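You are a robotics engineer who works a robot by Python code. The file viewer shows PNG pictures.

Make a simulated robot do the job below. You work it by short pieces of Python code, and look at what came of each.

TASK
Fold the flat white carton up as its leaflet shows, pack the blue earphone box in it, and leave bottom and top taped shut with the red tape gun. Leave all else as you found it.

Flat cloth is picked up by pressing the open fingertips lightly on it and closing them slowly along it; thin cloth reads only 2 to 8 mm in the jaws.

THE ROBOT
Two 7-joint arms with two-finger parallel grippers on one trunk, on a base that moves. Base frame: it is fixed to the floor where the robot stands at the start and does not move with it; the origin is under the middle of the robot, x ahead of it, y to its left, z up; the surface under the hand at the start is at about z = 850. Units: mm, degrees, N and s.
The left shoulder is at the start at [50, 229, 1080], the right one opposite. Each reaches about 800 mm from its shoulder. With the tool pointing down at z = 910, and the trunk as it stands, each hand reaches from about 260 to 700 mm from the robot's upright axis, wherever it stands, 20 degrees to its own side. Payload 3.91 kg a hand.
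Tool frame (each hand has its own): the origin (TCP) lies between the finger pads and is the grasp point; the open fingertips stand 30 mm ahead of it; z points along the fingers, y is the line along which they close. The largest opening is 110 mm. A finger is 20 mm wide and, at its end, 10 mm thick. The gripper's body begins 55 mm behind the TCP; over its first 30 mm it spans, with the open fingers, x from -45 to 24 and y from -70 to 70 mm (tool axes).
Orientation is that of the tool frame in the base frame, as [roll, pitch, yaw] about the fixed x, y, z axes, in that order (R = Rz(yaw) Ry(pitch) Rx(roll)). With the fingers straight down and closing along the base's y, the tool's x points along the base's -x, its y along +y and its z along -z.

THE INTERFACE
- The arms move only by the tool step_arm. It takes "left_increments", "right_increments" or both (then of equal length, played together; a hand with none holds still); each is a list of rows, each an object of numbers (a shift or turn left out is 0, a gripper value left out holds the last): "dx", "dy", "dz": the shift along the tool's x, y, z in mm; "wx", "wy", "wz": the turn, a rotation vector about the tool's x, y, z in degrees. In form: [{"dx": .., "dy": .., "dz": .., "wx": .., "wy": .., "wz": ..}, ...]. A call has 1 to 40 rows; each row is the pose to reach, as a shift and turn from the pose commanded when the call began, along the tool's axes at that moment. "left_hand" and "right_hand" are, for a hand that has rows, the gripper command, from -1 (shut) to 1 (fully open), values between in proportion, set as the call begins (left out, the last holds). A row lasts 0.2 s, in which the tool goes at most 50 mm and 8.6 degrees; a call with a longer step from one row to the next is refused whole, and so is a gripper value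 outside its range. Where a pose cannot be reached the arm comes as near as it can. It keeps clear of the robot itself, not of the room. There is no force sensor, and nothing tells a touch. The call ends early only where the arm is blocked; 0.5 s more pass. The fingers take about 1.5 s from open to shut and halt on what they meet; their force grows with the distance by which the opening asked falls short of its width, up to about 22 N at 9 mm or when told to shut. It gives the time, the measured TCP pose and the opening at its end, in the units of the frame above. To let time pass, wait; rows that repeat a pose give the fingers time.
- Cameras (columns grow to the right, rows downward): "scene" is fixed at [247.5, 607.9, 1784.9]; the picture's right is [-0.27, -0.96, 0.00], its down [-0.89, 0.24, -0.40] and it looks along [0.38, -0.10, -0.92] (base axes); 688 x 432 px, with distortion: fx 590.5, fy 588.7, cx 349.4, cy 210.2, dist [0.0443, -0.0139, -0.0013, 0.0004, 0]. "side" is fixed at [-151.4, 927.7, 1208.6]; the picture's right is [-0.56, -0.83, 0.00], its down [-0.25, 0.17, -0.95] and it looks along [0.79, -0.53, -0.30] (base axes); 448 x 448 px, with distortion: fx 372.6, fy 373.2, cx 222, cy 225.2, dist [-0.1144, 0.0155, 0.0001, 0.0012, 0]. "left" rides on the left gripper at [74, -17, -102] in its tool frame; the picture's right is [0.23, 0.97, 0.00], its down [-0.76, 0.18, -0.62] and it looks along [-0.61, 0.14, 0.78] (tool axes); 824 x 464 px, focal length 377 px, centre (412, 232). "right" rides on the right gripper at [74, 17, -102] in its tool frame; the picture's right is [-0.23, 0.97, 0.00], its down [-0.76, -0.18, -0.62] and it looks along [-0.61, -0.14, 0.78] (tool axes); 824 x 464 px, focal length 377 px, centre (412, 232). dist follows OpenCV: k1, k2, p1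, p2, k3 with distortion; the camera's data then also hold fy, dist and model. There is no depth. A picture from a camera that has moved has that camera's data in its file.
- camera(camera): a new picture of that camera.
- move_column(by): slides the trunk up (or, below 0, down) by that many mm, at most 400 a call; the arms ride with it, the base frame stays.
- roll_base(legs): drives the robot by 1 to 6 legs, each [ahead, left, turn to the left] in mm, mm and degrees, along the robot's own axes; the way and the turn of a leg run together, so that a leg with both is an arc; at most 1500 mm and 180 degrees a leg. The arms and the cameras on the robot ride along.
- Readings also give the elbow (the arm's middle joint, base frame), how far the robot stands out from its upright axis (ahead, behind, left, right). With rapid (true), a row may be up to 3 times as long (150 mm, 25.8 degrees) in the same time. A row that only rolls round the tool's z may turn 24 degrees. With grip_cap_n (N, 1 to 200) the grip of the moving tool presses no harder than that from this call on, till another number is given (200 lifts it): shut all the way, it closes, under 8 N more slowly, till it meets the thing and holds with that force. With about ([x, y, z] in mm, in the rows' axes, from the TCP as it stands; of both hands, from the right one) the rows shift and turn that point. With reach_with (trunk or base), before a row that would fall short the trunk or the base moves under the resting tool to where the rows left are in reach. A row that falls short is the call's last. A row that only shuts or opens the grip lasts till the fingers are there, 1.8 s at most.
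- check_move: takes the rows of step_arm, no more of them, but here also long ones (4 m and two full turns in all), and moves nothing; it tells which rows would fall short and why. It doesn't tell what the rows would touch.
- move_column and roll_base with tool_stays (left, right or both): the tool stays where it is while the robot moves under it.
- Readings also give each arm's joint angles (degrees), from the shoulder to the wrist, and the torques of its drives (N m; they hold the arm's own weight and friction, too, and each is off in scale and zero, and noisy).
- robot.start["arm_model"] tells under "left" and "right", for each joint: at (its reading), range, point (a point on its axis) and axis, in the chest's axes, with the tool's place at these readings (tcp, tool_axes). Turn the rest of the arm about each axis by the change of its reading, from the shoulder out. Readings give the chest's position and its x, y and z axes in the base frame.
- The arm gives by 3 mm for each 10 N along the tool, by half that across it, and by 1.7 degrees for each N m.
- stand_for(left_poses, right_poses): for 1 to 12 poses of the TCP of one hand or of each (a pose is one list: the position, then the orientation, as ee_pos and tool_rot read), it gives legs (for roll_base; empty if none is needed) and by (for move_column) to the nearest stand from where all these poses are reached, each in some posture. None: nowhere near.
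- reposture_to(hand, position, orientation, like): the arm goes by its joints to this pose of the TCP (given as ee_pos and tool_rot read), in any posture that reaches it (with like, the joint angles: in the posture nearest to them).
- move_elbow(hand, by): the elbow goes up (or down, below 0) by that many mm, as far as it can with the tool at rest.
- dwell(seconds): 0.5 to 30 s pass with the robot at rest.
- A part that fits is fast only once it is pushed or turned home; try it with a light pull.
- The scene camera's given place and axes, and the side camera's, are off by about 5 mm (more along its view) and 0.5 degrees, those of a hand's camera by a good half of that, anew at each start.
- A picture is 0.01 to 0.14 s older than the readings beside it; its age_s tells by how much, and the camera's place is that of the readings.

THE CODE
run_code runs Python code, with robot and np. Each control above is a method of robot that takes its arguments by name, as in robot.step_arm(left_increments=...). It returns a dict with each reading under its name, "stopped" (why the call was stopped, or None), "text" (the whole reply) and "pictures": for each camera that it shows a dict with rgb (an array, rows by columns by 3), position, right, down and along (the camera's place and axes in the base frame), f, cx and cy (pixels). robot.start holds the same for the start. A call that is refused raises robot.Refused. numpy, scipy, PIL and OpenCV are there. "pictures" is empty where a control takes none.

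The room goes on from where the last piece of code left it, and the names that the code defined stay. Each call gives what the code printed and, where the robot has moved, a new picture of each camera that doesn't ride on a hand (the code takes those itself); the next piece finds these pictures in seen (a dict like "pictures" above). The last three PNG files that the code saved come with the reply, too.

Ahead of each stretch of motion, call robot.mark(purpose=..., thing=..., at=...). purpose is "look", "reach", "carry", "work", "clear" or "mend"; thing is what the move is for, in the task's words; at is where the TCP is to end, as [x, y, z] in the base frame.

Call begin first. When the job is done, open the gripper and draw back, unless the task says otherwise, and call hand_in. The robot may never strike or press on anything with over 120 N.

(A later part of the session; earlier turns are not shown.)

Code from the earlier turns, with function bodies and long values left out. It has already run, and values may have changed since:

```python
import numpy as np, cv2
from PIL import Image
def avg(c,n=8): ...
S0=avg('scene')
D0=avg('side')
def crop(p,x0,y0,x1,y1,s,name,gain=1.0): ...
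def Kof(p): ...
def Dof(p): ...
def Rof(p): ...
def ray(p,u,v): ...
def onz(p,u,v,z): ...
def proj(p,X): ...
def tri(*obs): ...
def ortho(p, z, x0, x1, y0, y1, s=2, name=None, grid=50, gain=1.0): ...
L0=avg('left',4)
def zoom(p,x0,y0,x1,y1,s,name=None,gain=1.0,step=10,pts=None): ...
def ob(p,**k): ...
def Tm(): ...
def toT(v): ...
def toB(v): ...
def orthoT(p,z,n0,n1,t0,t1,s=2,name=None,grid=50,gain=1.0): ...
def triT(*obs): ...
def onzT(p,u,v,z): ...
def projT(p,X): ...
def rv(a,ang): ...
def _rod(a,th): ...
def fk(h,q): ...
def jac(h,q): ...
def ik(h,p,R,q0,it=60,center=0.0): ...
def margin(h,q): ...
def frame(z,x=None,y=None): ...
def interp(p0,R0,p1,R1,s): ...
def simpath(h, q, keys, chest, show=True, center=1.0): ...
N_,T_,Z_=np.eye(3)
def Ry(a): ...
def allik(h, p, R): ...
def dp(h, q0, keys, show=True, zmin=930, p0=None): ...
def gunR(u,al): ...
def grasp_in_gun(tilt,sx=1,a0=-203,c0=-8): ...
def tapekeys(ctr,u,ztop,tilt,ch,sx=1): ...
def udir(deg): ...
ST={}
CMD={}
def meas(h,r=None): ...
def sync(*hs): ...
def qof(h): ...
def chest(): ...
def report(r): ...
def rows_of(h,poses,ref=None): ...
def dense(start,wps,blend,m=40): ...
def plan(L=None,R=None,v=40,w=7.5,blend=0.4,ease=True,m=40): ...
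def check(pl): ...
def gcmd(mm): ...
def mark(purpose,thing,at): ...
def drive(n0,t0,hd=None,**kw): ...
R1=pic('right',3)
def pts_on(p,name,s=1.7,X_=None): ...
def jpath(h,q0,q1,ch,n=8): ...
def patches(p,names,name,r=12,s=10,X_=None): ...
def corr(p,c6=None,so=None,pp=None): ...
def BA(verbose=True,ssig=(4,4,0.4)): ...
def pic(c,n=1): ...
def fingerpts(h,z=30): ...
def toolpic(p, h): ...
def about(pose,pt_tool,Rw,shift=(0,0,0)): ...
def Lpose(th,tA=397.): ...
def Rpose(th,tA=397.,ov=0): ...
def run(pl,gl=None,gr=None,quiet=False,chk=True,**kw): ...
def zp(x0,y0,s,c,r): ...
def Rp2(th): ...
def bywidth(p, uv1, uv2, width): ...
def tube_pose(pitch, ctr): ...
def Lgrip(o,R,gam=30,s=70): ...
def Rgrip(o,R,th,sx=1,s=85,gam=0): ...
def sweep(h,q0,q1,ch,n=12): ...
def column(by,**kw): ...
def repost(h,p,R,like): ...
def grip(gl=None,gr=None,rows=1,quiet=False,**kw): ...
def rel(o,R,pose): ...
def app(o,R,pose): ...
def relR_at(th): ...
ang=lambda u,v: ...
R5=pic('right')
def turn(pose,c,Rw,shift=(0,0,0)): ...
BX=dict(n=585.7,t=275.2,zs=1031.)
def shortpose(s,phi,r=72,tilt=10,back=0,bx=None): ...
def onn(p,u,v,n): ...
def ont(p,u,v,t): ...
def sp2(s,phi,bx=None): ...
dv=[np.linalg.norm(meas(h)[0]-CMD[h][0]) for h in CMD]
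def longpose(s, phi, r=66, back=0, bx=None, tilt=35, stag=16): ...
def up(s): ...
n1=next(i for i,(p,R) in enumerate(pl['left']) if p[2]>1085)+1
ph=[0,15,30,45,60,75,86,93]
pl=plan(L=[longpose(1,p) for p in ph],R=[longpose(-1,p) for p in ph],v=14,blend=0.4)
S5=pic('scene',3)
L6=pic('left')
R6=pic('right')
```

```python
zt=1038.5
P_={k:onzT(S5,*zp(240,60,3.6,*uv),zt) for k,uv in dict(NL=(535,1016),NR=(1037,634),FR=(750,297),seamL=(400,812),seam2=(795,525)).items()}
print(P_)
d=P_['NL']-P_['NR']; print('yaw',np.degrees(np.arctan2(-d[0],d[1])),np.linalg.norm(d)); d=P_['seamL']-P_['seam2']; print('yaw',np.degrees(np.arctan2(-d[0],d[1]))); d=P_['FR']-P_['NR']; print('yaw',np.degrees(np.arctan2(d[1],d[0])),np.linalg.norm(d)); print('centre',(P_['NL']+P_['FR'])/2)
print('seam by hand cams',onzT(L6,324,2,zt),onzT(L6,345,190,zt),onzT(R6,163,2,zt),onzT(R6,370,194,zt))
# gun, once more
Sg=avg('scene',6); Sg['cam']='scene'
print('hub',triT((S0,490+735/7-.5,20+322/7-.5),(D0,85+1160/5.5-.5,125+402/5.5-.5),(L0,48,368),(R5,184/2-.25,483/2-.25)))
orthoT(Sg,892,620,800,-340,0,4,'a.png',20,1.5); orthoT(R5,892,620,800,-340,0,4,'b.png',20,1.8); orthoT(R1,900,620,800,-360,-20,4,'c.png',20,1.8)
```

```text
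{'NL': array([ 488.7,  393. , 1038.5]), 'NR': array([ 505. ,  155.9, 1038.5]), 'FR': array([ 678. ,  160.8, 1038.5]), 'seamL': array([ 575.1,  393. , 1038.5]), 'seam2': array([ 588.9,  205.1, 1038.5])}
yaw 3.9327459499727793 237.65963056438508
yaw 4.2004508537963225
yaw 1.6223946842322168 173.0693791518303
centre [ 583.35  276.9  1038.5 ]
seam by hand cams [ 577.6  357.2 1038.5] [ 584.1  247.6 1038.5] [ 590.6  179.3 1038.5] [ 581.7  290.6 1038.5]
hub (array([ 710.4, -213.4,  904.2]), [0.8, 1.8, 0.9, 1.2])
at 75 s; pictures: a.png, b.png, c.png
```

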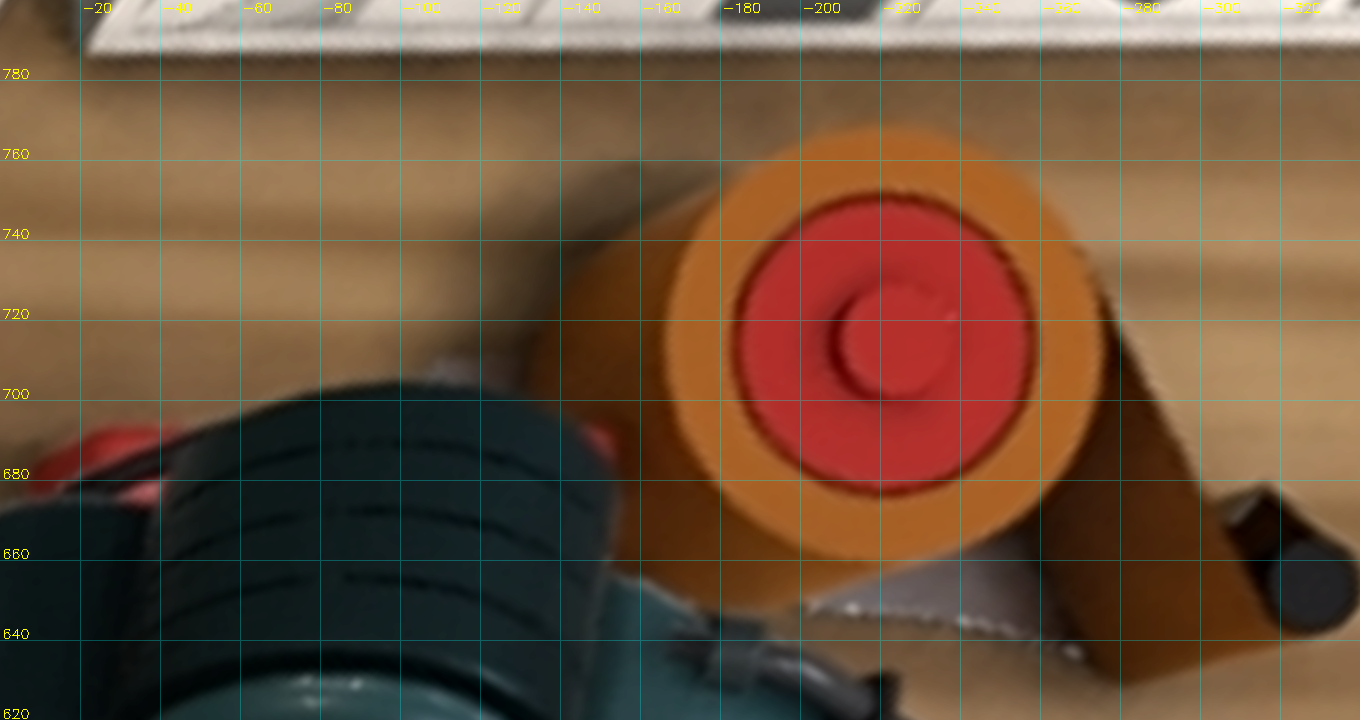

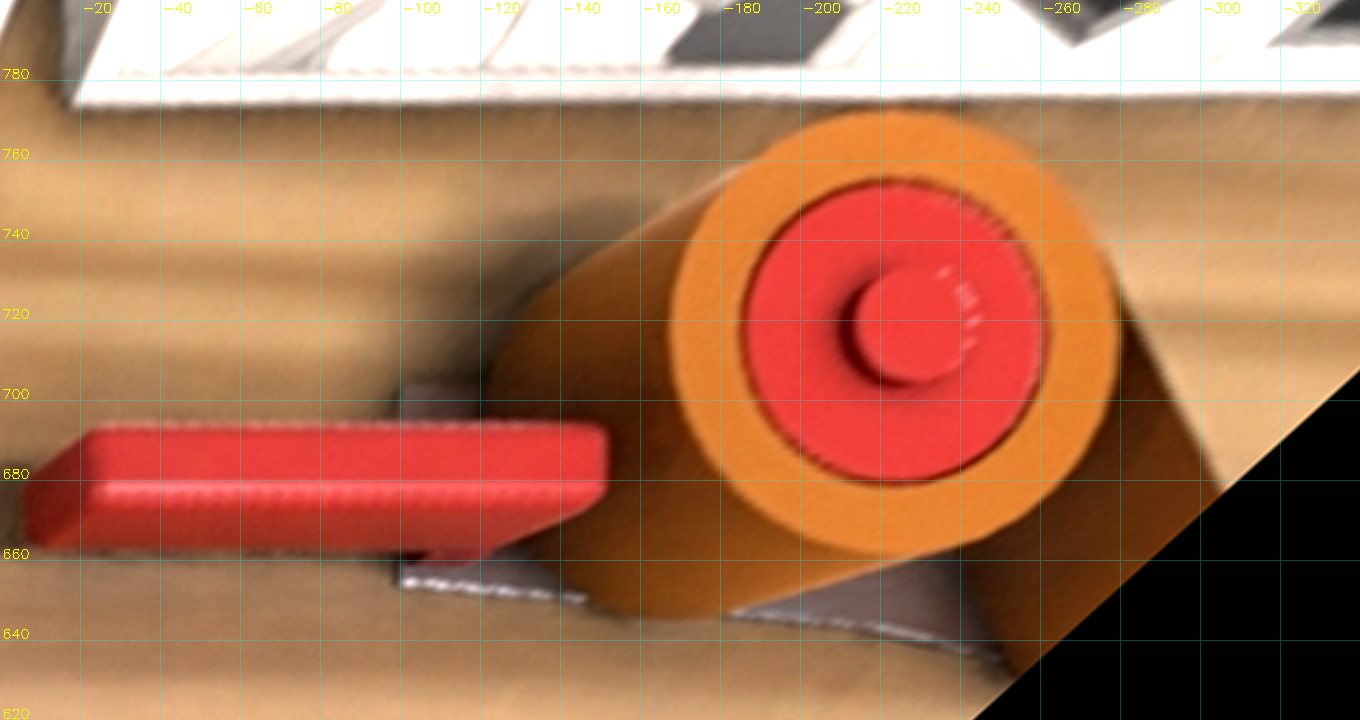

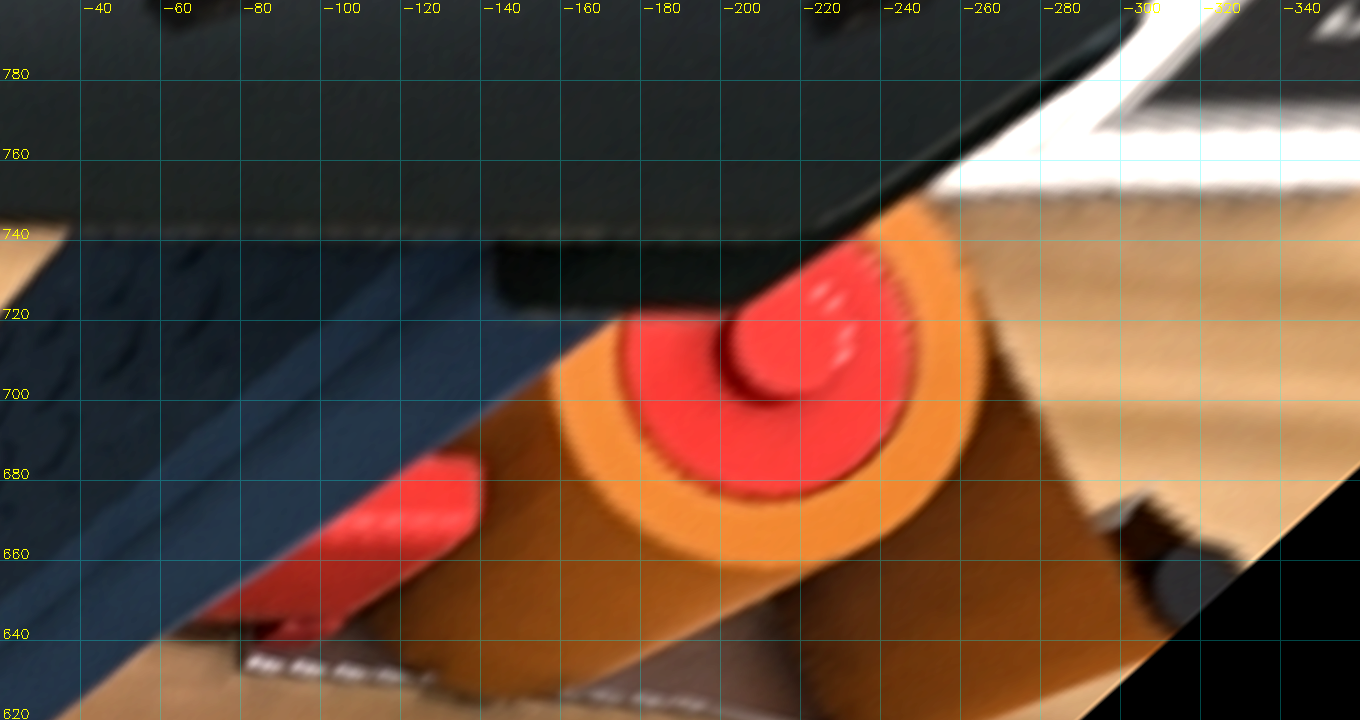

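```python
def spheres(h,q,ch):
    p,R,pts,ax=fk(h,q); S,E,W=pts[1]+ch,pts[3]+ch,pts[5]+ch; p=p+ch; s=-1 if h=='left' else 1
    C=[(S+(E-S)*k,50) for k in (.25,.5,.75)]+[(E,66)]+[(E+(W-E)*k,44) for k in (.2,.35,.5,.65,.8)]+[(W,52),(p-125*R[:,2],45)]
    C+=[(p+R@np.array(v,float),r) for v,r in (((0,-42,-78),33),((0,42,-78),33),((0,0,-78),30),((-32,0,-75),22),((84,17*s,-114),24),((0,0,-25),24),((0,0,12),17))]
    return np.array([c for c,_ in C]),np.array([r for _,r in C],float)
def armgap(qL,qR,ch):
    a,ra=spheres('left',qL,ch); b,rb=spheres('right',qR,ch); D=np.linalg.norm(a[:,None]-b[None],axis=2)-ra[:,None]-rb[None]; i=np.unravel_index(D.argmin(),D.shape); return round(D.min()),i
def boxgap(h,q,ch,lo,hi):
    a,ra=spheres(h,q,ch); d=np.linalg.norm(np.maximum(np.maximum(np.array(lo)-a,a-np.array(hi)),0),axis=1)-ra; return round(d.min()),int(d.argmin())
def holdpose(bx,u,lat,dz,pitch=40,yaw=0):
    # right hand: lowest fingertip edge at (u along seam, lat beyond seam, dz over top)
    Rb=rv(Z_,bx['yaw']); R=Rb@rv(Z_,yaw)@rv(T_,pitch)@frame(N_,x=-Z_)
    return np.array([bx['n'],bx['t'],bx['top']])+Rb@np.array([lat,u,dz])-R@np.array([10,0,30.]),R
def gunpose(bx,u,dz,al,G,lat=0):
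    Rb=rv(Z_,bx['yaw']); Rg=gunR(Rb@T_,al); o=np.array([bx['n'],bx['t'],bx['top']])+Rb@np.array([lat,u,dz]); return o+Rg@G[0],Rg@G[1]
GO=np.array([652,-319.5,875.5]); GR=np.stack([-T_,-N_,-Z_],1)
for tilt,a0,c0 in ((38,-195,-9.5),(58,-247,-4.5)):
    G=grasp_in_gun(tilt,1,a0,c0)
    for tb,t0,cz in ((355,190,1200),(355,190,1280),(355,150,1280),(355,230,1280)):
        bx=dict(n=583,t=tb,top=1038.5,yaw=4); ch=np.array([70,t0,cz])
        K=[(nm,*gunpose(bx,u,dz,al,G),ch) for nm,u,dz,al in (('K0',-150,-45,100),('K2',-134,0,100),('K3',-50,12,92),('K3b',60,12,85),('K4',122,12,55),('K6',134,-45,35),('K7',134,-45,65))]
        rl=dp('left',None,K,show=False); rr=dp('right',None,[('h1',*holdpose(bx,60,10,0),ch),('h2',*holdpose(bx,60,-60,0),ch)],show=False)
        print(tilt,tb,t0,cz,'L',rl and round(rl['cost']),'R',rr and round(rr['cost']),rl and rr and [armgap(rl[k],rr[j],ch)[0] for k,j in (('K0','h1'),('K2','h1'),('K3','h1'),('K3','h2'),('K3b','h2'),('K4','h2'),('K6','h2'),('K7','h2'))])
    for t0,cz in ((-40,1200),(-100,1200),(-100,1130),(-160,1200)):
        ch=np.array([70,t0,cz]); r=dp('left',None,[('pick',*app(GO,GR,G),ch)],show=False)
        print('   pick',t0,cz,r and (r['pick'].round(0),boxgap('left',r['pick'],ch,(490,234,847),(680,480,1095)),boxgap('left',r['pick'],ch,(490,155,847),(680,400,1095))))
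```

```text
38 355 190 1200 L 860 R None None
38 355 190 1280 L 953 R None None
38 355 150 1280 L 901 R None None
38 355 230 1280 L 1010 R 177 [-39, -32, -6, 17, 25, 87, 114, 51]
   pick -40 1200 None
   pick -100 1200 (array([ 66.,  -2., -53.,  27.,  83., -70., 105.]), (92, 3), (34, 3))
   pick -100 1130 (array([ 64.,  -3., -34.,  40.,  64., -82., 114.]), (90, 3), (34, 3))
   pick -160 1200 (array([ 56.,  -2., -18.,  37.,  51., -84., 101.]), (143, 3), (79, 4))
58 355 190 1200 L 884 R None None
58 355 190 1280 L 891 R None None
58 355 150 1280 L 856 R None None
58 355 230 1280 L 968 R 177 [13, 50, 93, 95, 112, 144, 141, 128]
   pick -40 1200 None
   pick -100 1200 (array([ 57.,  -2.,  -9.,  23.,  65., -80.,  85.]), (85, 5), (6, 5))
   pick -100 1130 (array([ 55.,  -3.,  -4.,  42.,  60., -89.,  98.]), (85, 5), (6, 5))
   pick -160 1200 (array([ 57.,   2.,  -1.,  25.,  60., -87.,  82.]), (93, 9), (14, 9))
at 75 s; pictures: none, as the robot has not moved
```

```python
G=grasp_in_gun(58,1,-247,-4.5)
for tb,t0,cz in ((355,200,1280),(355,240,1280),(355,240,1200),(355,280,1280)):
    bx=dict(n=583,t=tb,top=1038.5,yaw=4); ch=np.array([70,t0,cz])
    K=[(nm,*gunpose(bx,u,dz,al,G),ch) for nm,u,dz,al in (('K0',-150,-45,100),('K2',-134,0,100),('K3',-50,12,92),('K3b',60,12,85),('K4',122,12,55),('K6',134,-45,35),('K7',134,-45,65))]
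    rl=dp('left',None,K,show=(t0==240 and cz==1280))
    for pit,yw in ((40,0),(40,15),(40,30),(50,15)):
        rr=dp('right',None,[('h1',*holdpose(bx,55,10,0,pit,yw),ch),('h2',*holdpose(bx,55,-60,0,pit,yw),ch)],show=False)
        print(tb,t0,cz,pit,yw,'L',rl and round(rl['cost']),'R',rr and (round(rr['cost']),rr['h1'].round(0).astype(int).tolist()),rl and rr and [armgap(rl[k],rr[j],ch)[0] for k,j in (('K0','h1'),('K2','h1'),('K3','h1'),('K3','h2'),('K3b','h2'),('K4','h2'),('K6','h2'),('K7','h2'))])
```

```text
355 200 1280 40 0 L 906 R (263, [73, -21, -89, 65, 22, -84, 85]) [23, 59, 96, 95, 111, 137, 134, 128]
355 200 1280 40 15 L 906 R (128, [72, -13, -88, 75, 24, -74, 75]) [25, 68, 95, 113, 109, 164, 160, 156]
355 200 1280 40 30 L 906 R (86, [71, -6, -86, 80, 29, -63, 61]) [39, 78, 95, 109, 113, 201, 196, 179]
355 200 1280 50 15 L 906 R (168, [78, -15, -89, 68, -139, 73, -110]) [-4, 36, 66, 78, 74, 177, 176, 140]
l K0       q [109 -13 -94  63  77 -94  75] marg 10 jump 0 elb [ 402  382 1378] wr [ 496   97 1390]
l K2       q [115 -10 -93  64  82 -95  72] marg 13 jump 5 elb [ 395  395 1405] wr [ 494  113 1435]
l K3       q [108  15 -80  90  76 -99  75] marg 16 jump 11 elb [ 408  532 1379] wr [ 485  253 1457]
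l K3b      q [101  41 -70 106  77 -98  66] marg 16 jump 7 elb [ 359  660 1334] wr [ 474  412 1460]
l K4       q [ 47  54  -2 102  83 -97  40] marg 18 jump 15 elb [ 266  721 1172] wr [ 455  678 1403]
l K6       q [ 22  45  24  89  89 -93  20] marg 22 jump 13 elb [ 218  693 1088] wr [ 447  797 1253]
l K7       q [ 45  51  -6 109  72 -99  41] marg 16 jump 14 elb [ 273  709 1155] wr [ 459  625 1376]
  cost 1000
355 240 1280 40 0 L 1000 R (129, [75, -13, -92, 77, 25, -86, 89]) [6, 45, 90, 99, 111, 150, 152, 132]
355 240 1280 40 15 L 1000 R (74, [71, -5, -87, 85, 23, -76, 75]) [29, 73, 98, 115, 109, 181, 182, 164]
355 240 1280 40 30 L 1000 R (77, [53, -3, -67, 89, 17, -71, 42]) [89, 120, 104, 115, 113, 220, 220, 179]
355 240 1280 50 15 L 1000 R (90, [74, -7, -85, 78, 36, -78, 68]) [9, 52, 74, 86, 74, 188, 196, 140]
355 240 1200 40 0 L 991 R (134, [91, -13, -93, 79, -138, 86, -89]) [-1, 39, 88, 73, 111, 159, 174, 132]
355 240 1200 40 15 L 991 R (76, [80, -5, -83, 87, 32, -82, 73]) [50, 77, 107, 104, 109, 191, 205, 164]
355 240 1200 40 30 L 991 R (75, [66, -3, -67, 91, 27, -78, 46]) [68, 92, 104, 115, 113, 223, 244, 179]
355 240 1200 50 15 L 991 R (92, [90, -7, -87, 80, -128, 78, -109]) [4, 48, 74, 81, 74, 188, 217, 140]
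355 280 1280 40 0 L 1220 R (74, [77, -5, -94, 86, 28, -86, 92]) [-8, 32, 84, 96, 111, 167, 169, 132]
355 280 1280 40 15 L 1220 R (70, [52, -2, -68, 93, 8, -82, 55]) [69, 98, 125, 141, 109, 201, 203, 164]
355 280 1280 40 30 L 1220 R (75, [44, 0, -56, 96, 13, -75, 31]) [82, 112, 104, 115, 113, 223, 242, 179]
355 280 1280 50 15 L 1220 R (76, [60, -3, -69, 87, 23, -86, 55]) [54, 81, 97, 113, 74, 188, 214, 140]
at 75 s; pictures: none, as the robot has not moved
```

```python
BX.update(n=584.,t=276.)
Rp=rv(Z_,0)@longpose(-1,0)[1]
def pushpose(t,z=952): return np.array([584,t,z])-Rp@np.array([-10,0,30.]),Rp
ph=[75,58,42]
lu=longpose(1,42); ru=longpose(-1,42)
Lw=[longpose(1,p) for p in ph]+[(lu[0]+[0,-10,45],lu[1]),(lu[0]+[0,-40,70],lu[1]),(np.array([640,230,1195.]),lu[1])]
Rw=[longpose(-1,p) for p in ph]+[(ru[0]+[-10,-50,25],ru[1]),pushpose(125,1060),pushpose(138)]
pl=plan(L=Lw,R=Rw,v=32,blend=[.4,.4,.4,.4,.3]); n1=next(i for i,(p,R) in enumerate(pl['right']) if p[1]<170)
mark('reach','white carton',pushpose(138)[0]); check(pl)
run({h:o[:n1] for h,o in pl.items()},quiet=True); run({h:o[n1:] for h,o in pl.items()},gr=90)
S5=pic('scene',3); zoom(S5,240,60,600,360,3.6,'a.png',1.2,20)
```

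```text
check (12 rows): every row is in reach
['stopped in row 7 (right hand): the arm was blocked; the commanded pose is now the measured one']
STOPPED: stopped in row 7 (right hand): the arm was blocked; the commanded pose is now the measured one
l [ 637.5  251.1 1189.1] z [ 0.   -0.57 -0.82] gap 0.0 dev [-2.5 21.1 -5.9] 0.3 deg 
   q [92, 24, -65, 66, 106, -89, -43] tq [16.11, -0.51, 5.0, 0.9, 0.17, 0.33, 0.04] elb [ 419.  527. 1227.]
r [ 589.1  102.2 1066.3] z [ 0.01  0.62 -0.78] gap 89.8 dev [  5.1 -10.4  95.5] 3.7 deg 
   q [72, 36, -62, 89, 101, -78, -43] tq [11.43, 0.27, 3.93, -0.13, -0.34, -0.13, 0.35] elb [ 371. -210. 1135.]
chest [  74.4  192.  1204. ] base [15.8, 207.2, 16.6] t 77.9
Traceback (most recent call last):
  File "code64", line 11, in <module>
    run({h:o[:n1] for h,o in pl.items()},quiet=True); run({h:o[n1:] for h,o in pl.items()},gr=90)
                                                      ~~~^^^^^^^^^^^^^^^^^^^^^^^^^^^^^^^^^^^^^^^^
  File "code28", line 16, in run
    print(odd); report(r); sync(*pl.keys()); raise RuntimeError('stopped')
                                             ^^^^^^^^^^^^^^^^^^^^^^^^^^^^^
RuntimeError: stopped
at 78 s; pictures: scene, side
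```

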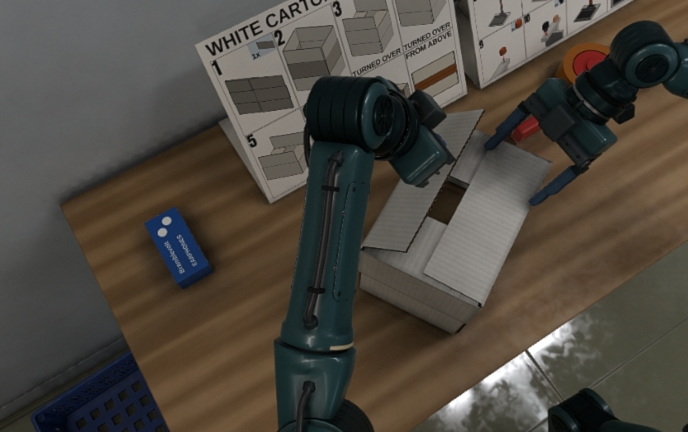

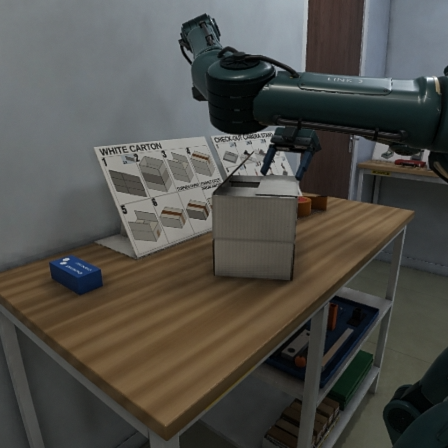

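```python
print(ST['r']['text'])
S5=pic('scene',3); zoom(S5,330,80,620,350,4,'a.png',1.2,20); D7=pic('side',3); zoom(D7,195,120,335,295,6,'b.png',1.5)
L6=pic('left');R6=pic('right'); Image.fromarray(np.vstack([L6['rgb'],R6['rgb']])).save('c.png')
```

```text
clock: 77.9
left_ee_pos: [535.5, 427.5, 1189.1]
left_tool_rot: [179.8, 35.0, 107.2]
left_finger_gap: 0.0
left_joint angles: [92.3, 24.0, -65.3, 66.3, 106.5, -89.4, -43.0]
left_joint torques: [16.11, -0.51, 5.0, 0.9, 0.17, 0.33, 0.04]
left_elbow: [245.6, 627.0, 1226.9]
right_ee_pos: [533.0, 270.9, 1066.3]
right_tool_rot: [-178.9, 38.6, -72.3]
right_finger_gap: 89.8
right_joint angles: [72.5, 36.5, -62.0, 88.6, 100.8, -77.6, -43.4]
right_joint torques: [11.43, 0.27, 3.93, -0.13, -0.34, -0.13, 0.35]
right_elbow: [416.6, -91.3, 1134.6]
left joints allow a turn about the tool's z of: [130.0, -220.0]
right joints allow a turn about the tool's z of: [220.0, -130.0]
trunk travel left (down, up): [-426.0, 77.0]
robot x, y, heading: [15.8, 207.2, 16.6]
stands out: [617.0, 295.0, 412.0, 473.0]
chest position: [14.6, 205.4, 1204.0]
chest axes: [[0.9584, 0.2855, 0.0006], [-0.2855, 0.9584, 0.0], [-0.0006, -0.0001, 1.0]]
stopped in row 7 (right hand): the arm was blocked; the commanded pose is now the measured one
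at 78 s; pictures: a.png, b.png, c.png
```

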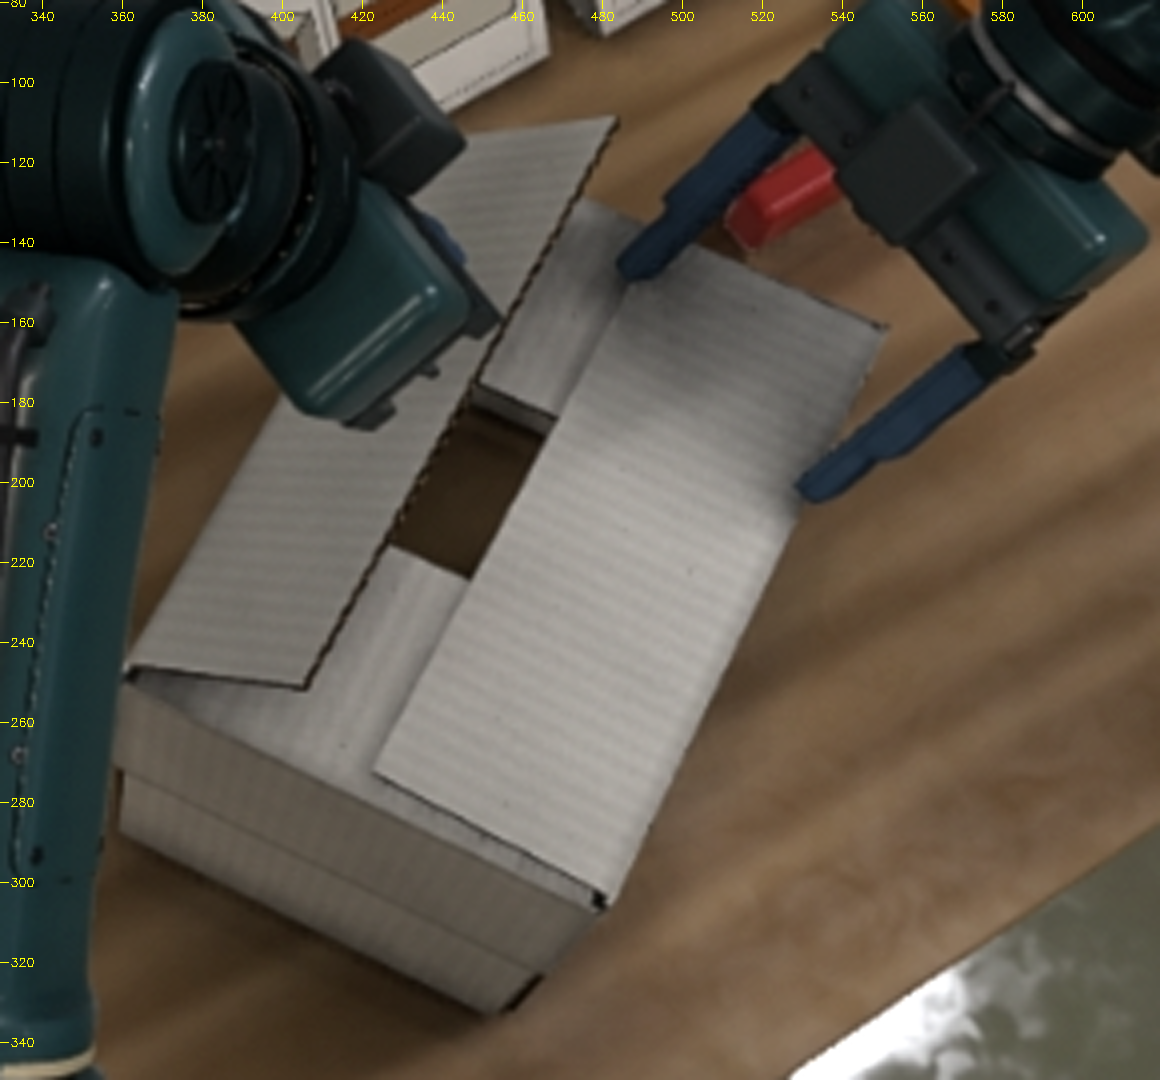

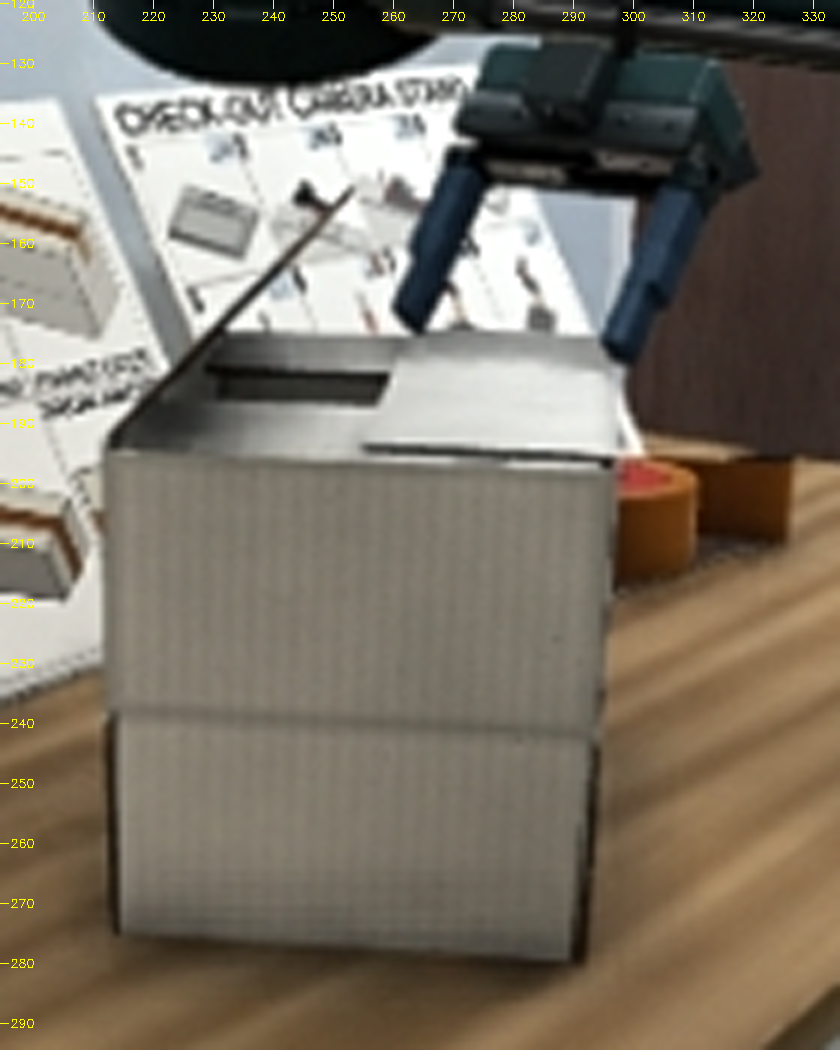

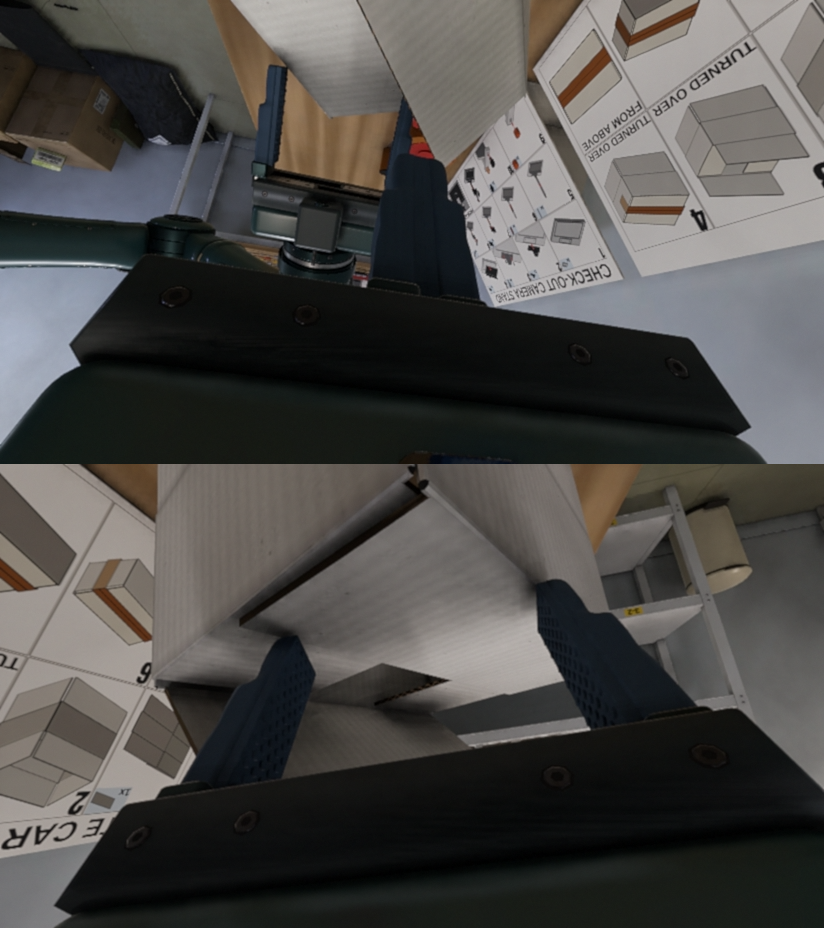

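```python
P_={k:onzT(S5,*zp(330,80,4,*uv),1036.5) for k,uv in dict(NL=(608,910),NR=(889,325),FL=(122,676),FR=(585,197)).items()}
print(P_); c_=np.mean(list(P_.values()),0); d=P_['NL']-P_['NR']; d2=P_['FL']-P_['NL']
print(c_,'yaw',np.degrees(np.arctan2(-d[0],d[1])),np.degrees(np.arctan2(d2[1],d2[0])),np.linalg.norm(d),np.linalg.norm(d2))
print('far flap tip',triT((S5,*zp(330,80,4,617,117)),(D7,*zp(195,120,6,354,186))))
print(fingerpts('right').round(0))
```

```text
{'NL': array([ 461. ,  267. , 1036.5]), 'NR': array([ 575.1,   54. , 1036.5]), 'FL': array([ 611. ,  354.9, 1036.5]), 'FR': array([ 674.6,  112.7, 1036.5])}
[ 580.425  197.15  1036.5  ] yaw 28.17709715759125 30.37030267903527 241.63569686617083 173.8574416008702
far flap tip (array([ 671.1,  116.5, 1097.1]), [1.2, 1.2])
[[ 634.  129. 1050.]
 [ 644.  129. 1050.]
 [ 634.  113. 1037.]
 [ 644.  113. 1037.]
 [ 544.  129. 1048.]
 [ 534.  129. 1048.]
 [ 545.  113. 1036.]
 [ 535.  113. 1036.]]
at 78 s; pictures: none, as the robot has not moved
```

```python
sync(); r0=CMD['right']; yw=29.
m_=rv(Z_,yw)@N_; d_=rv(Z_,yw)@T_
def arcup(phi,r=80,off=0): a=np.radians(phi); return (r0[0]+m_*(r*np.cos(a)-80-off*np.sin(a))+Z_*(r*np.sin(a)+off*np.cos(a)),r0[1])
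def pushpose(c,yaw,back=0,z=950):
    Rb=rv(Z_,yaw); R=Rb@rv(N_,28)@frame(-Z_,x=-T_)
    return np.array([c[0],c[1],z])+Rb@np.array([-20,-123-back,0])-R@np.array([-10,0,30.]),R
c0=(593,204.5)
Rw=[arcup(15,79),arcup(32,77),arcup(48,76),arcup(52,78,28),pushpose(c0,yw,40,1110),pushpose(c0,yw,22,1000),pushpose(c0,yw,10)]
pl=plan(R=Rw,v=28,blend=[.4,.4,.3,.3,.3,.4])
mark('mend','white carton',Rw[-1][0]); run({h:o[:6] for h,o in pl.items()})
S5=pic('scene',2); print({k:onzT(S5,*zp(330,80,4,*uv),1036.5) for k,uv in dict(NL=(608,910)).items()}); zoom(S5,330,80,620,350,4,'a.png',1.2,20); print(len(pl['right']))
```

```text
l [ 637.9  251.  1188.6] z [ 0.   -0.57 -0.82] gap 0.0 dev [ 0.4 -0.1 -0.5] 0.1 deg 
   q [92, 24, -65, 66, 106, -89, -43] tq [16.43, -0.64, 5.24, 0.99, 0.25, 0.29, -0.05] elb [ 419.  527. 1227.]
r [ 595.7   57.6 1139.6] z [-0.12  0.54 -0.83] gap 89.5 dev [-3.2  1.8  0.7] 0.7 deg 
   q [83, 34, -60, 76, 108, -97, -58] tq [15.01, 0.15, 5.77, 0.49, 0.19, 0.49, 0.29] elb [ 390. -196. 1186.]
chest [  74.9  192.  1204.1] base [15.7, 207.2, 16.6] t 79.6
{'NL': array([ 461. ,  267. , 1036.5])}
15
at 80 s; pictures: scene, side, a.png
```

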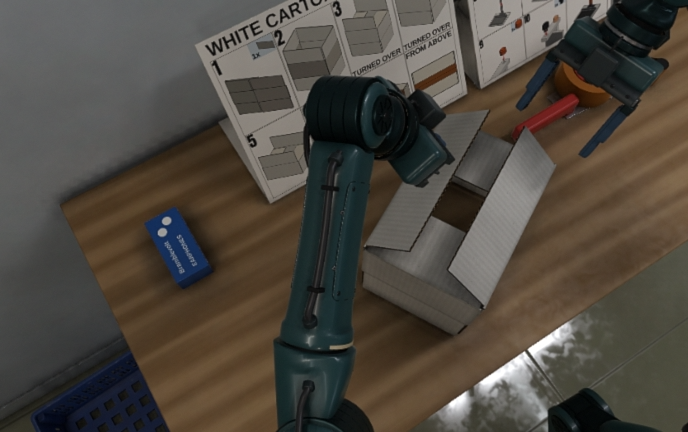

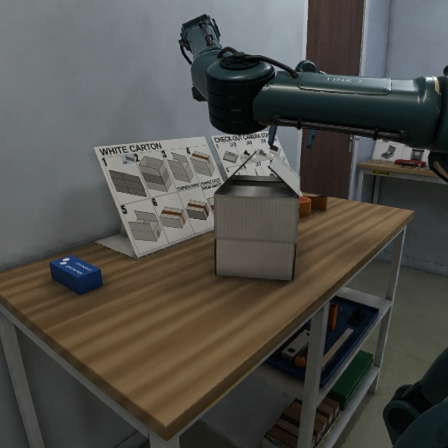

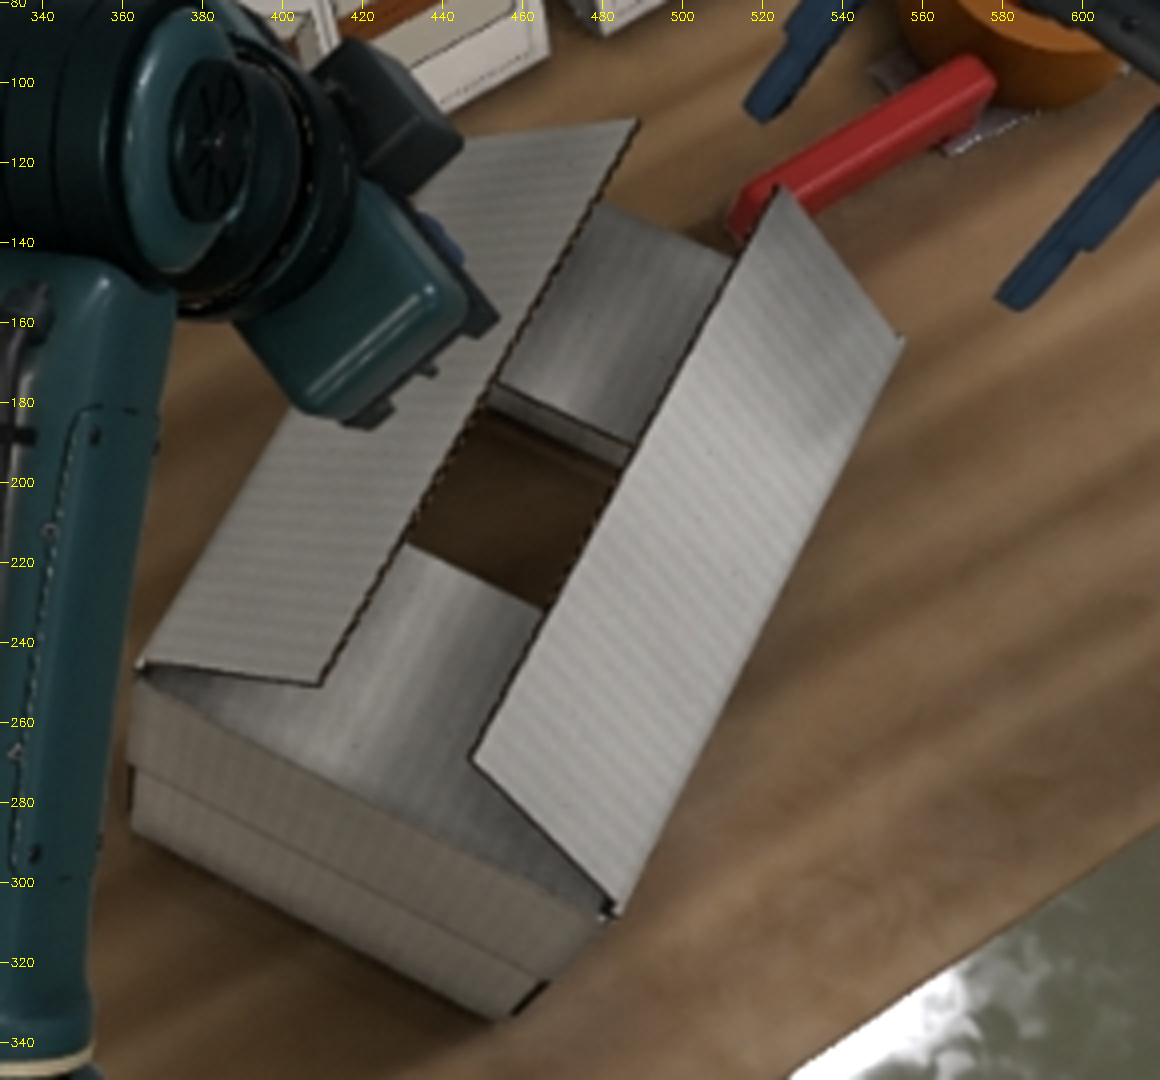

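```python
P_={k:onzT(S5,*zp(330,80,4,*uv),1036.5) for k,uv in dict(NL=(614,918),NR=(906,338),FL=(134,672)).items()}
d=P_['NL']-P_['NR']; d2=P_['FL']-P_['NL']; c0=((P_['NR']+P_['FL'])/2)[:2]; yw=np.degrees(np.arctan2(d2[1],d2[0])); print(c0,np.degrees(np.arctan2(-d[0],d[1])),yw)
Rw=[pushpose(c0,yw,34,1090),pushpose(c0,yw,22,1000),pushpose(c0,yw,8)]
mark('mend','white carton',Rw[-1][0]); run(plan(R=Rw,v=32,blend=0.4),quiet=True)
cs=[];c=np.array(c0,float); n=10
for i in range(n+1):
    y=yw*(1-i/n); cs.append((c.copy(),y)); ym=np.radians(yw*(1-(i+.5)/n)); c+=np.array([-np.sin(ym),np.cos(ym)])
c1=cs[-1][0]-c0; k=(357-c0[1])/c1[1]; err=570-(c0[0]+k*c1[0])
cs=[(c0+(c-c0)*k+[err*i/n,0],y) for i,(c,y) in enumerate(cs)]; print(err,cs[-1])
Rw=[pushpose(c,y) for c,y in cs]
mark('mend','white carton',Rw[-1][0]); run(plan(R=Rw,v=20,blend=0.5,m=10))
S5=pic('scene',3); zoom(S5,220,120,520,400,4,'a.png',1.2,20)
```

```text
[588.95 201.55] 27.149681697783173 28.852712540829046
21.039006855899856 (array([570., 357.]), np.float64(0.0))
l [ 637.7  251.1 1188.8] z [ 0.   -0.57 -0.82] gap 0.0 dev [ 0.2 -0.1 -0.3] 0.1 deg 
   q [92, 24, -65, 66, 106, -89, -43] tq [16.68, -0.53, 5.11, 0.93, 0.2, 0.31, 0.03] elb [ 419.  528. 1226.]
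r [548.1 211.3 970.7] z [-0.01  0.46 -0.89] gap 89.5 dev [-1.9  0.2 -1.1] 0.9 deg 
   q [69, 21, -74, 90, 83, -74, -28] tq [13.08, -1.54, 6.25, 1.63, 0.02, 0.7, 0.31] elb [ 403. -134. 1104.]
chest [  75.2  192.5 1204.2] base [15.8, 207.2, 16.6] t 84.0
at 84 s; pictures: scene, side, a.png
```

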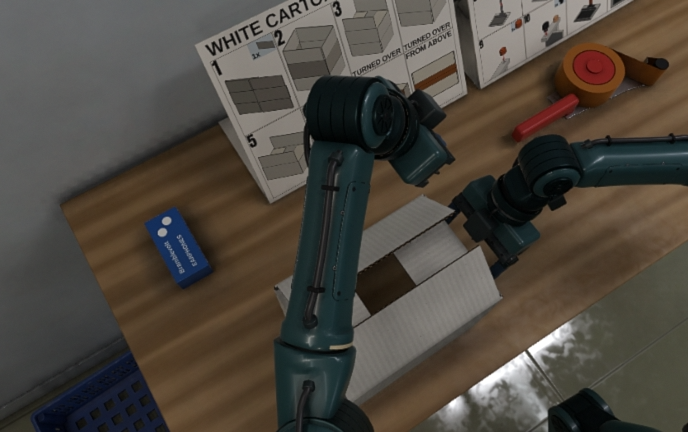

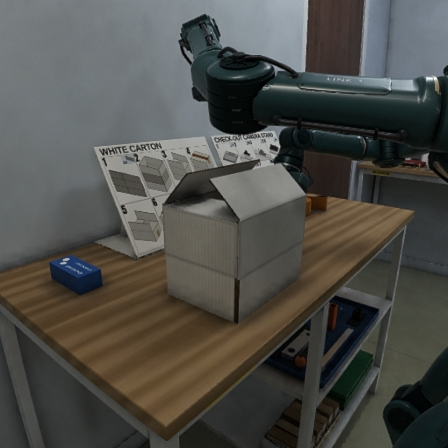

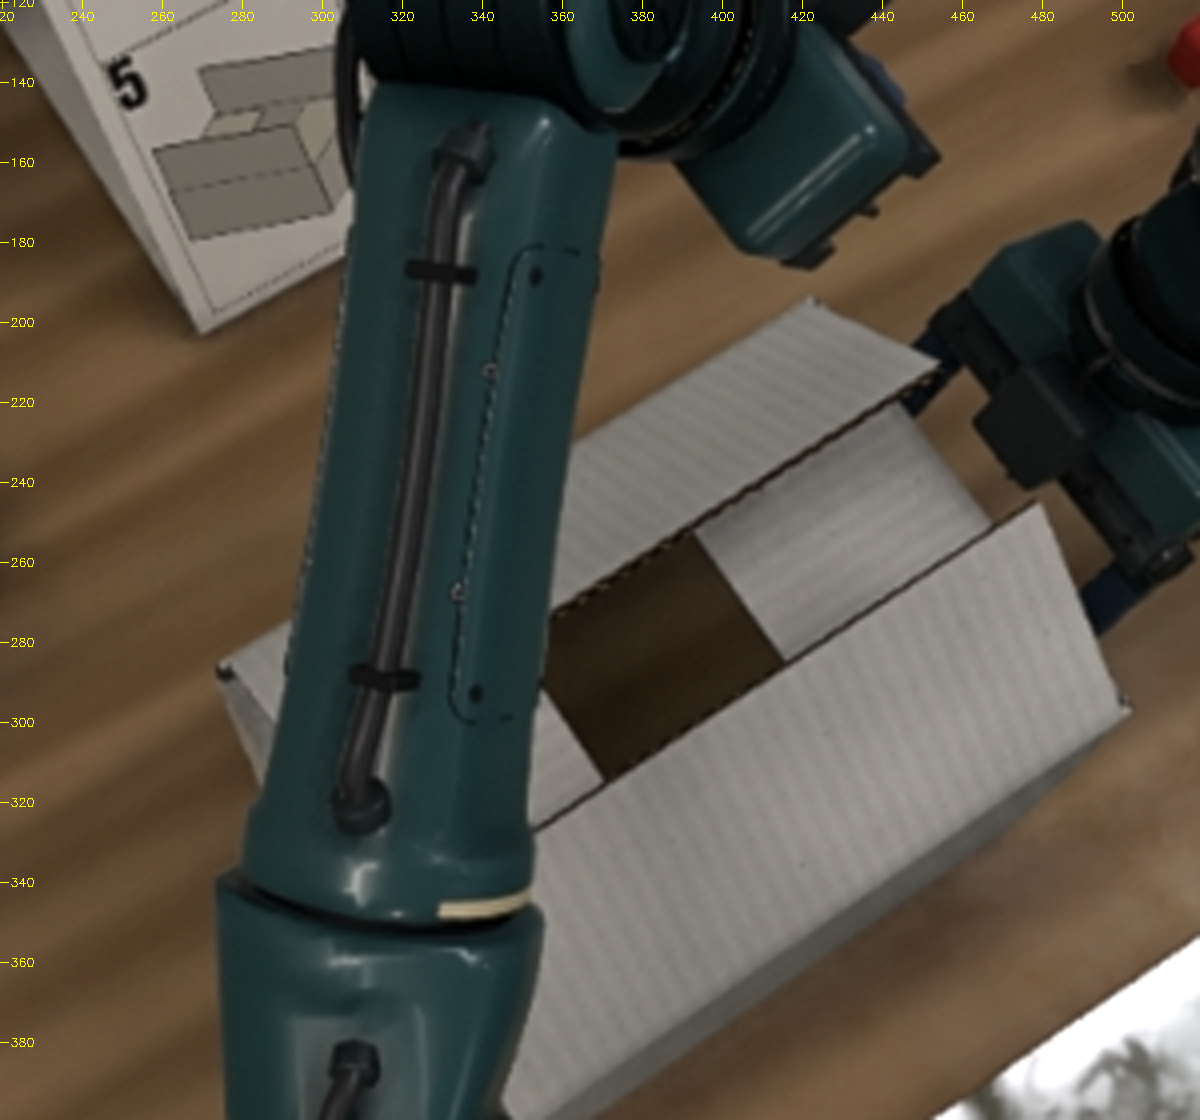

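```python
P_={k:onzT(S5,*zp(220,120,4,*uv),1036.5) for k,uv in dict(FR=(812,298),NR=(1131,708),FL=(218,670)).items()}
d=P_['FL']-P_['FR']; d2=P_['FR']-P_['NR']; print((P_['NR']+P_['FL'])/2,np.degrees(np.arctan2(-d[0],d[1])),np.degrees(np.arctan2(d2[1],d2[0])),np.linalg.norm(d),np.linalg.norm(d2))
G=grasp_in_gun(58,1,-247,-4.5); gp=app(GO,GR,G); print(gp)
mark('reach','red tape gun',CMD['left'][0]+[0,-300,0])
r=drive(72,-110); CUR=2; sync(); report(r); print([l for l in r['text'].split('\n')][-3:])
L6=pic('left');R6=pic('right'); Image.fromarray(np.vstack([L6['rgb'],R6['rgb']])).save('c.png')
```

```text
[ 542.2  356.8 1036.5] 1.0764119973872097 0.75862171568284 239.5422718436143 173.71522673617295
(array([683. , -72.5, 880. ]), array([[ 0.        , -1.        ,  0.        ],
       [-0.52991926,  0.        , -0.8480481 ],
       [ 0.8480481 ,  0.        , -0.52991926]]))
l [ 632.2  -50.8 1189.8] z [ 0.01 -0.57 -0.82] gap 0.0 dev [0. 0. 0.] 0.0 deg 
   q [92, 24, -65, 66, 106, -89, -43] tq [16.56, 0.29, 5.11, 0.97, 0.27, 0.33, -0.01] elb [ 413.  221. 1223.]
r [543.2 -90.9 969.1] z [-0.01  0.46 -0.89] gap 89.5 dev [0. 0. 0.] 0.0 deg 
   q [69, 21, -74, 90, 83, -74, -27] tq [13.98, -1.29, 6.18, 0.95, 0.06, 0.46, 0.23] elb [ 401. -441. 1105.]
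chest [  71.  -116.4 1205.3] base [103.2, -88.4, 17.6] t 87.5
['stands out: [618.0, 295.0, 412.0, 390.0]', 'chest position: [102.1, -90.4, 1205.3]', 'chest axes: [[0.9549, 0.2969, 0.0], [-0.2969, 0.9549, -0.0004], [-0.0001, 0.0003, 1.0]]']
at 87 s; pictures: scene, side, c.png
```

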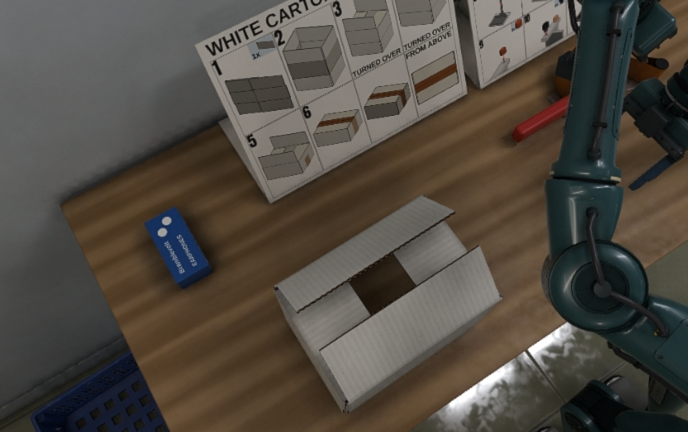

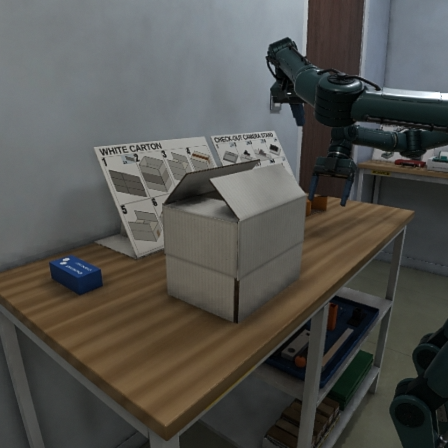

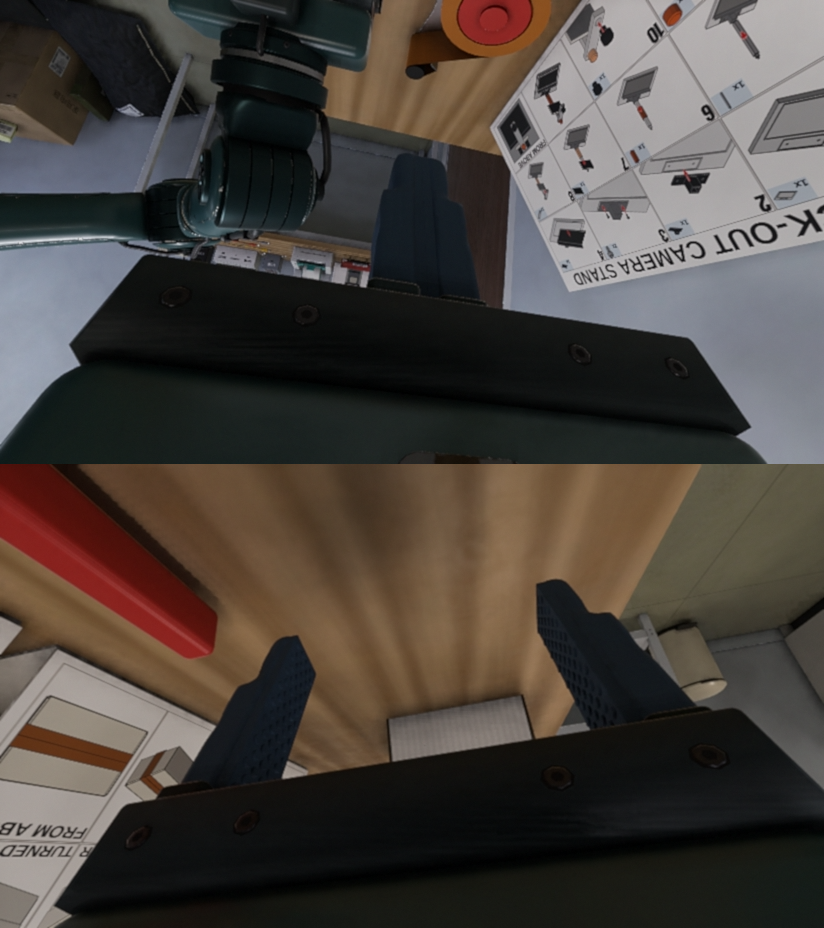

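```python
BX=dict(n=542.2,t=356.8,yaw=1.0,top=1038.5,zs=1031.,zl=1035.)
gp=(np.array([682.5,-72.5,880.]),gp[1]); pre=(gp[0]+[0,8,70],gp[1])
l0=CMD['left']; mid=(np.array([640,-55,1090.]),frame([0.05,-0.72,-0.7],x=-N_))
rw=(np.array([545,-315,975.]),rv(T_,72)@frame(N_,x=-Z_)); r0=CMD['right']
pl=plan(L=[mid,pre],R=[((520,-260,1010),interp(*r0,*rw,0.7)[1]),rw],v=40,w=8,blend=0.4)
ch=chest(); dp('left',qof('left'),[('mid',*mid,ch),('pre',*pre,ch),('grasp',*gp,ch)]); 
check(pl); check(plan(L=[mid,pre,gp]));
```

```text
l mid      q [ 77  30 -65  74 107 -72  40] marg 26 jump 8 elb [ 393  252 1152] wr [ 631   81 1222]
l pre      q [ 67  18 -68  43 123 -68  96] marg 41 jump 5 elb [ 400  191 1094] wr [ 682   97 1051]
l grasp    q [ 64   9 -69  24 125 -69  82] marg 22 jump 12 elb [ 402  140 1076] wr [682  89 981]
  cost 314
check (25 rows): every row is in reach
check (27 rows): every row is in reach
at 87 s; pictures: scene, side
```

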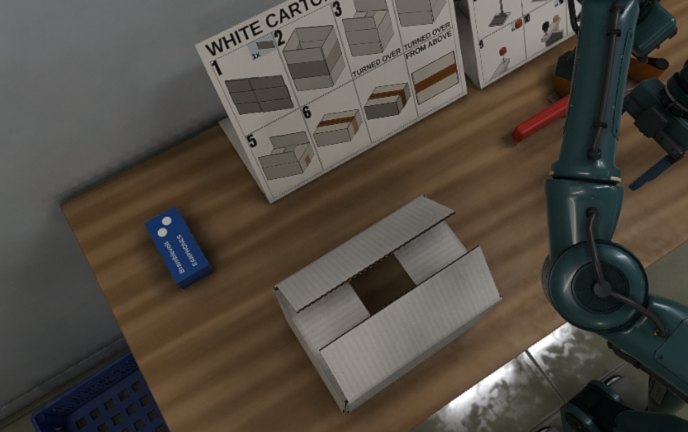

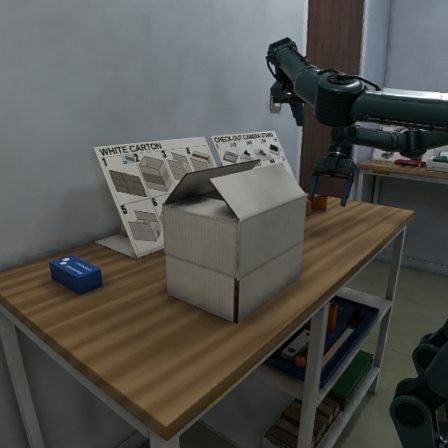

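```python
mark('reach','red tape gun',gp[0]); run(pl,gl=60,gr=70)
L7=pic('left',3);R7=pic('right',4); Image.fromarray(L7['rgb']).resize((1648,928),Image.BICUBIC).save('a.png'); Image.fromarray(R7['rgb']).resize((1648,928),Image.BICUBIC).save('b.png')
```

```text
l [683.5 -63.6 947.5] z [ 0.   -0.85 -0.53] gap 59.7 dev [ 1.   0.9 -2.5] 0.1 deg 
   q [69, 18, -73, 42, 128, -66, 94] tq [17.93, -0.59, 4.41, 1.82, 0.55, 0.02, -0.08] elb [ 403.  195. 1100.]
r [ 546.2 -315.   977.9] z [ 0.31 -0.01 -0.95] gap 69.4 dev [ 1.2 -0.   2.9] 0.4 deg 
   q [67, 49, -70, 113, 61, -89, 60] tq [11.08, 0.93, 5.98, 0.79, -0.4, 0.29, 0.17] elb [ 326. -567. 1123.]
chest [  71.  -116.9 1205.1] base [103.2, -88.6, 17.6] t 93.3
at 93 s; pictures: scene, side, a.png, b.png
```

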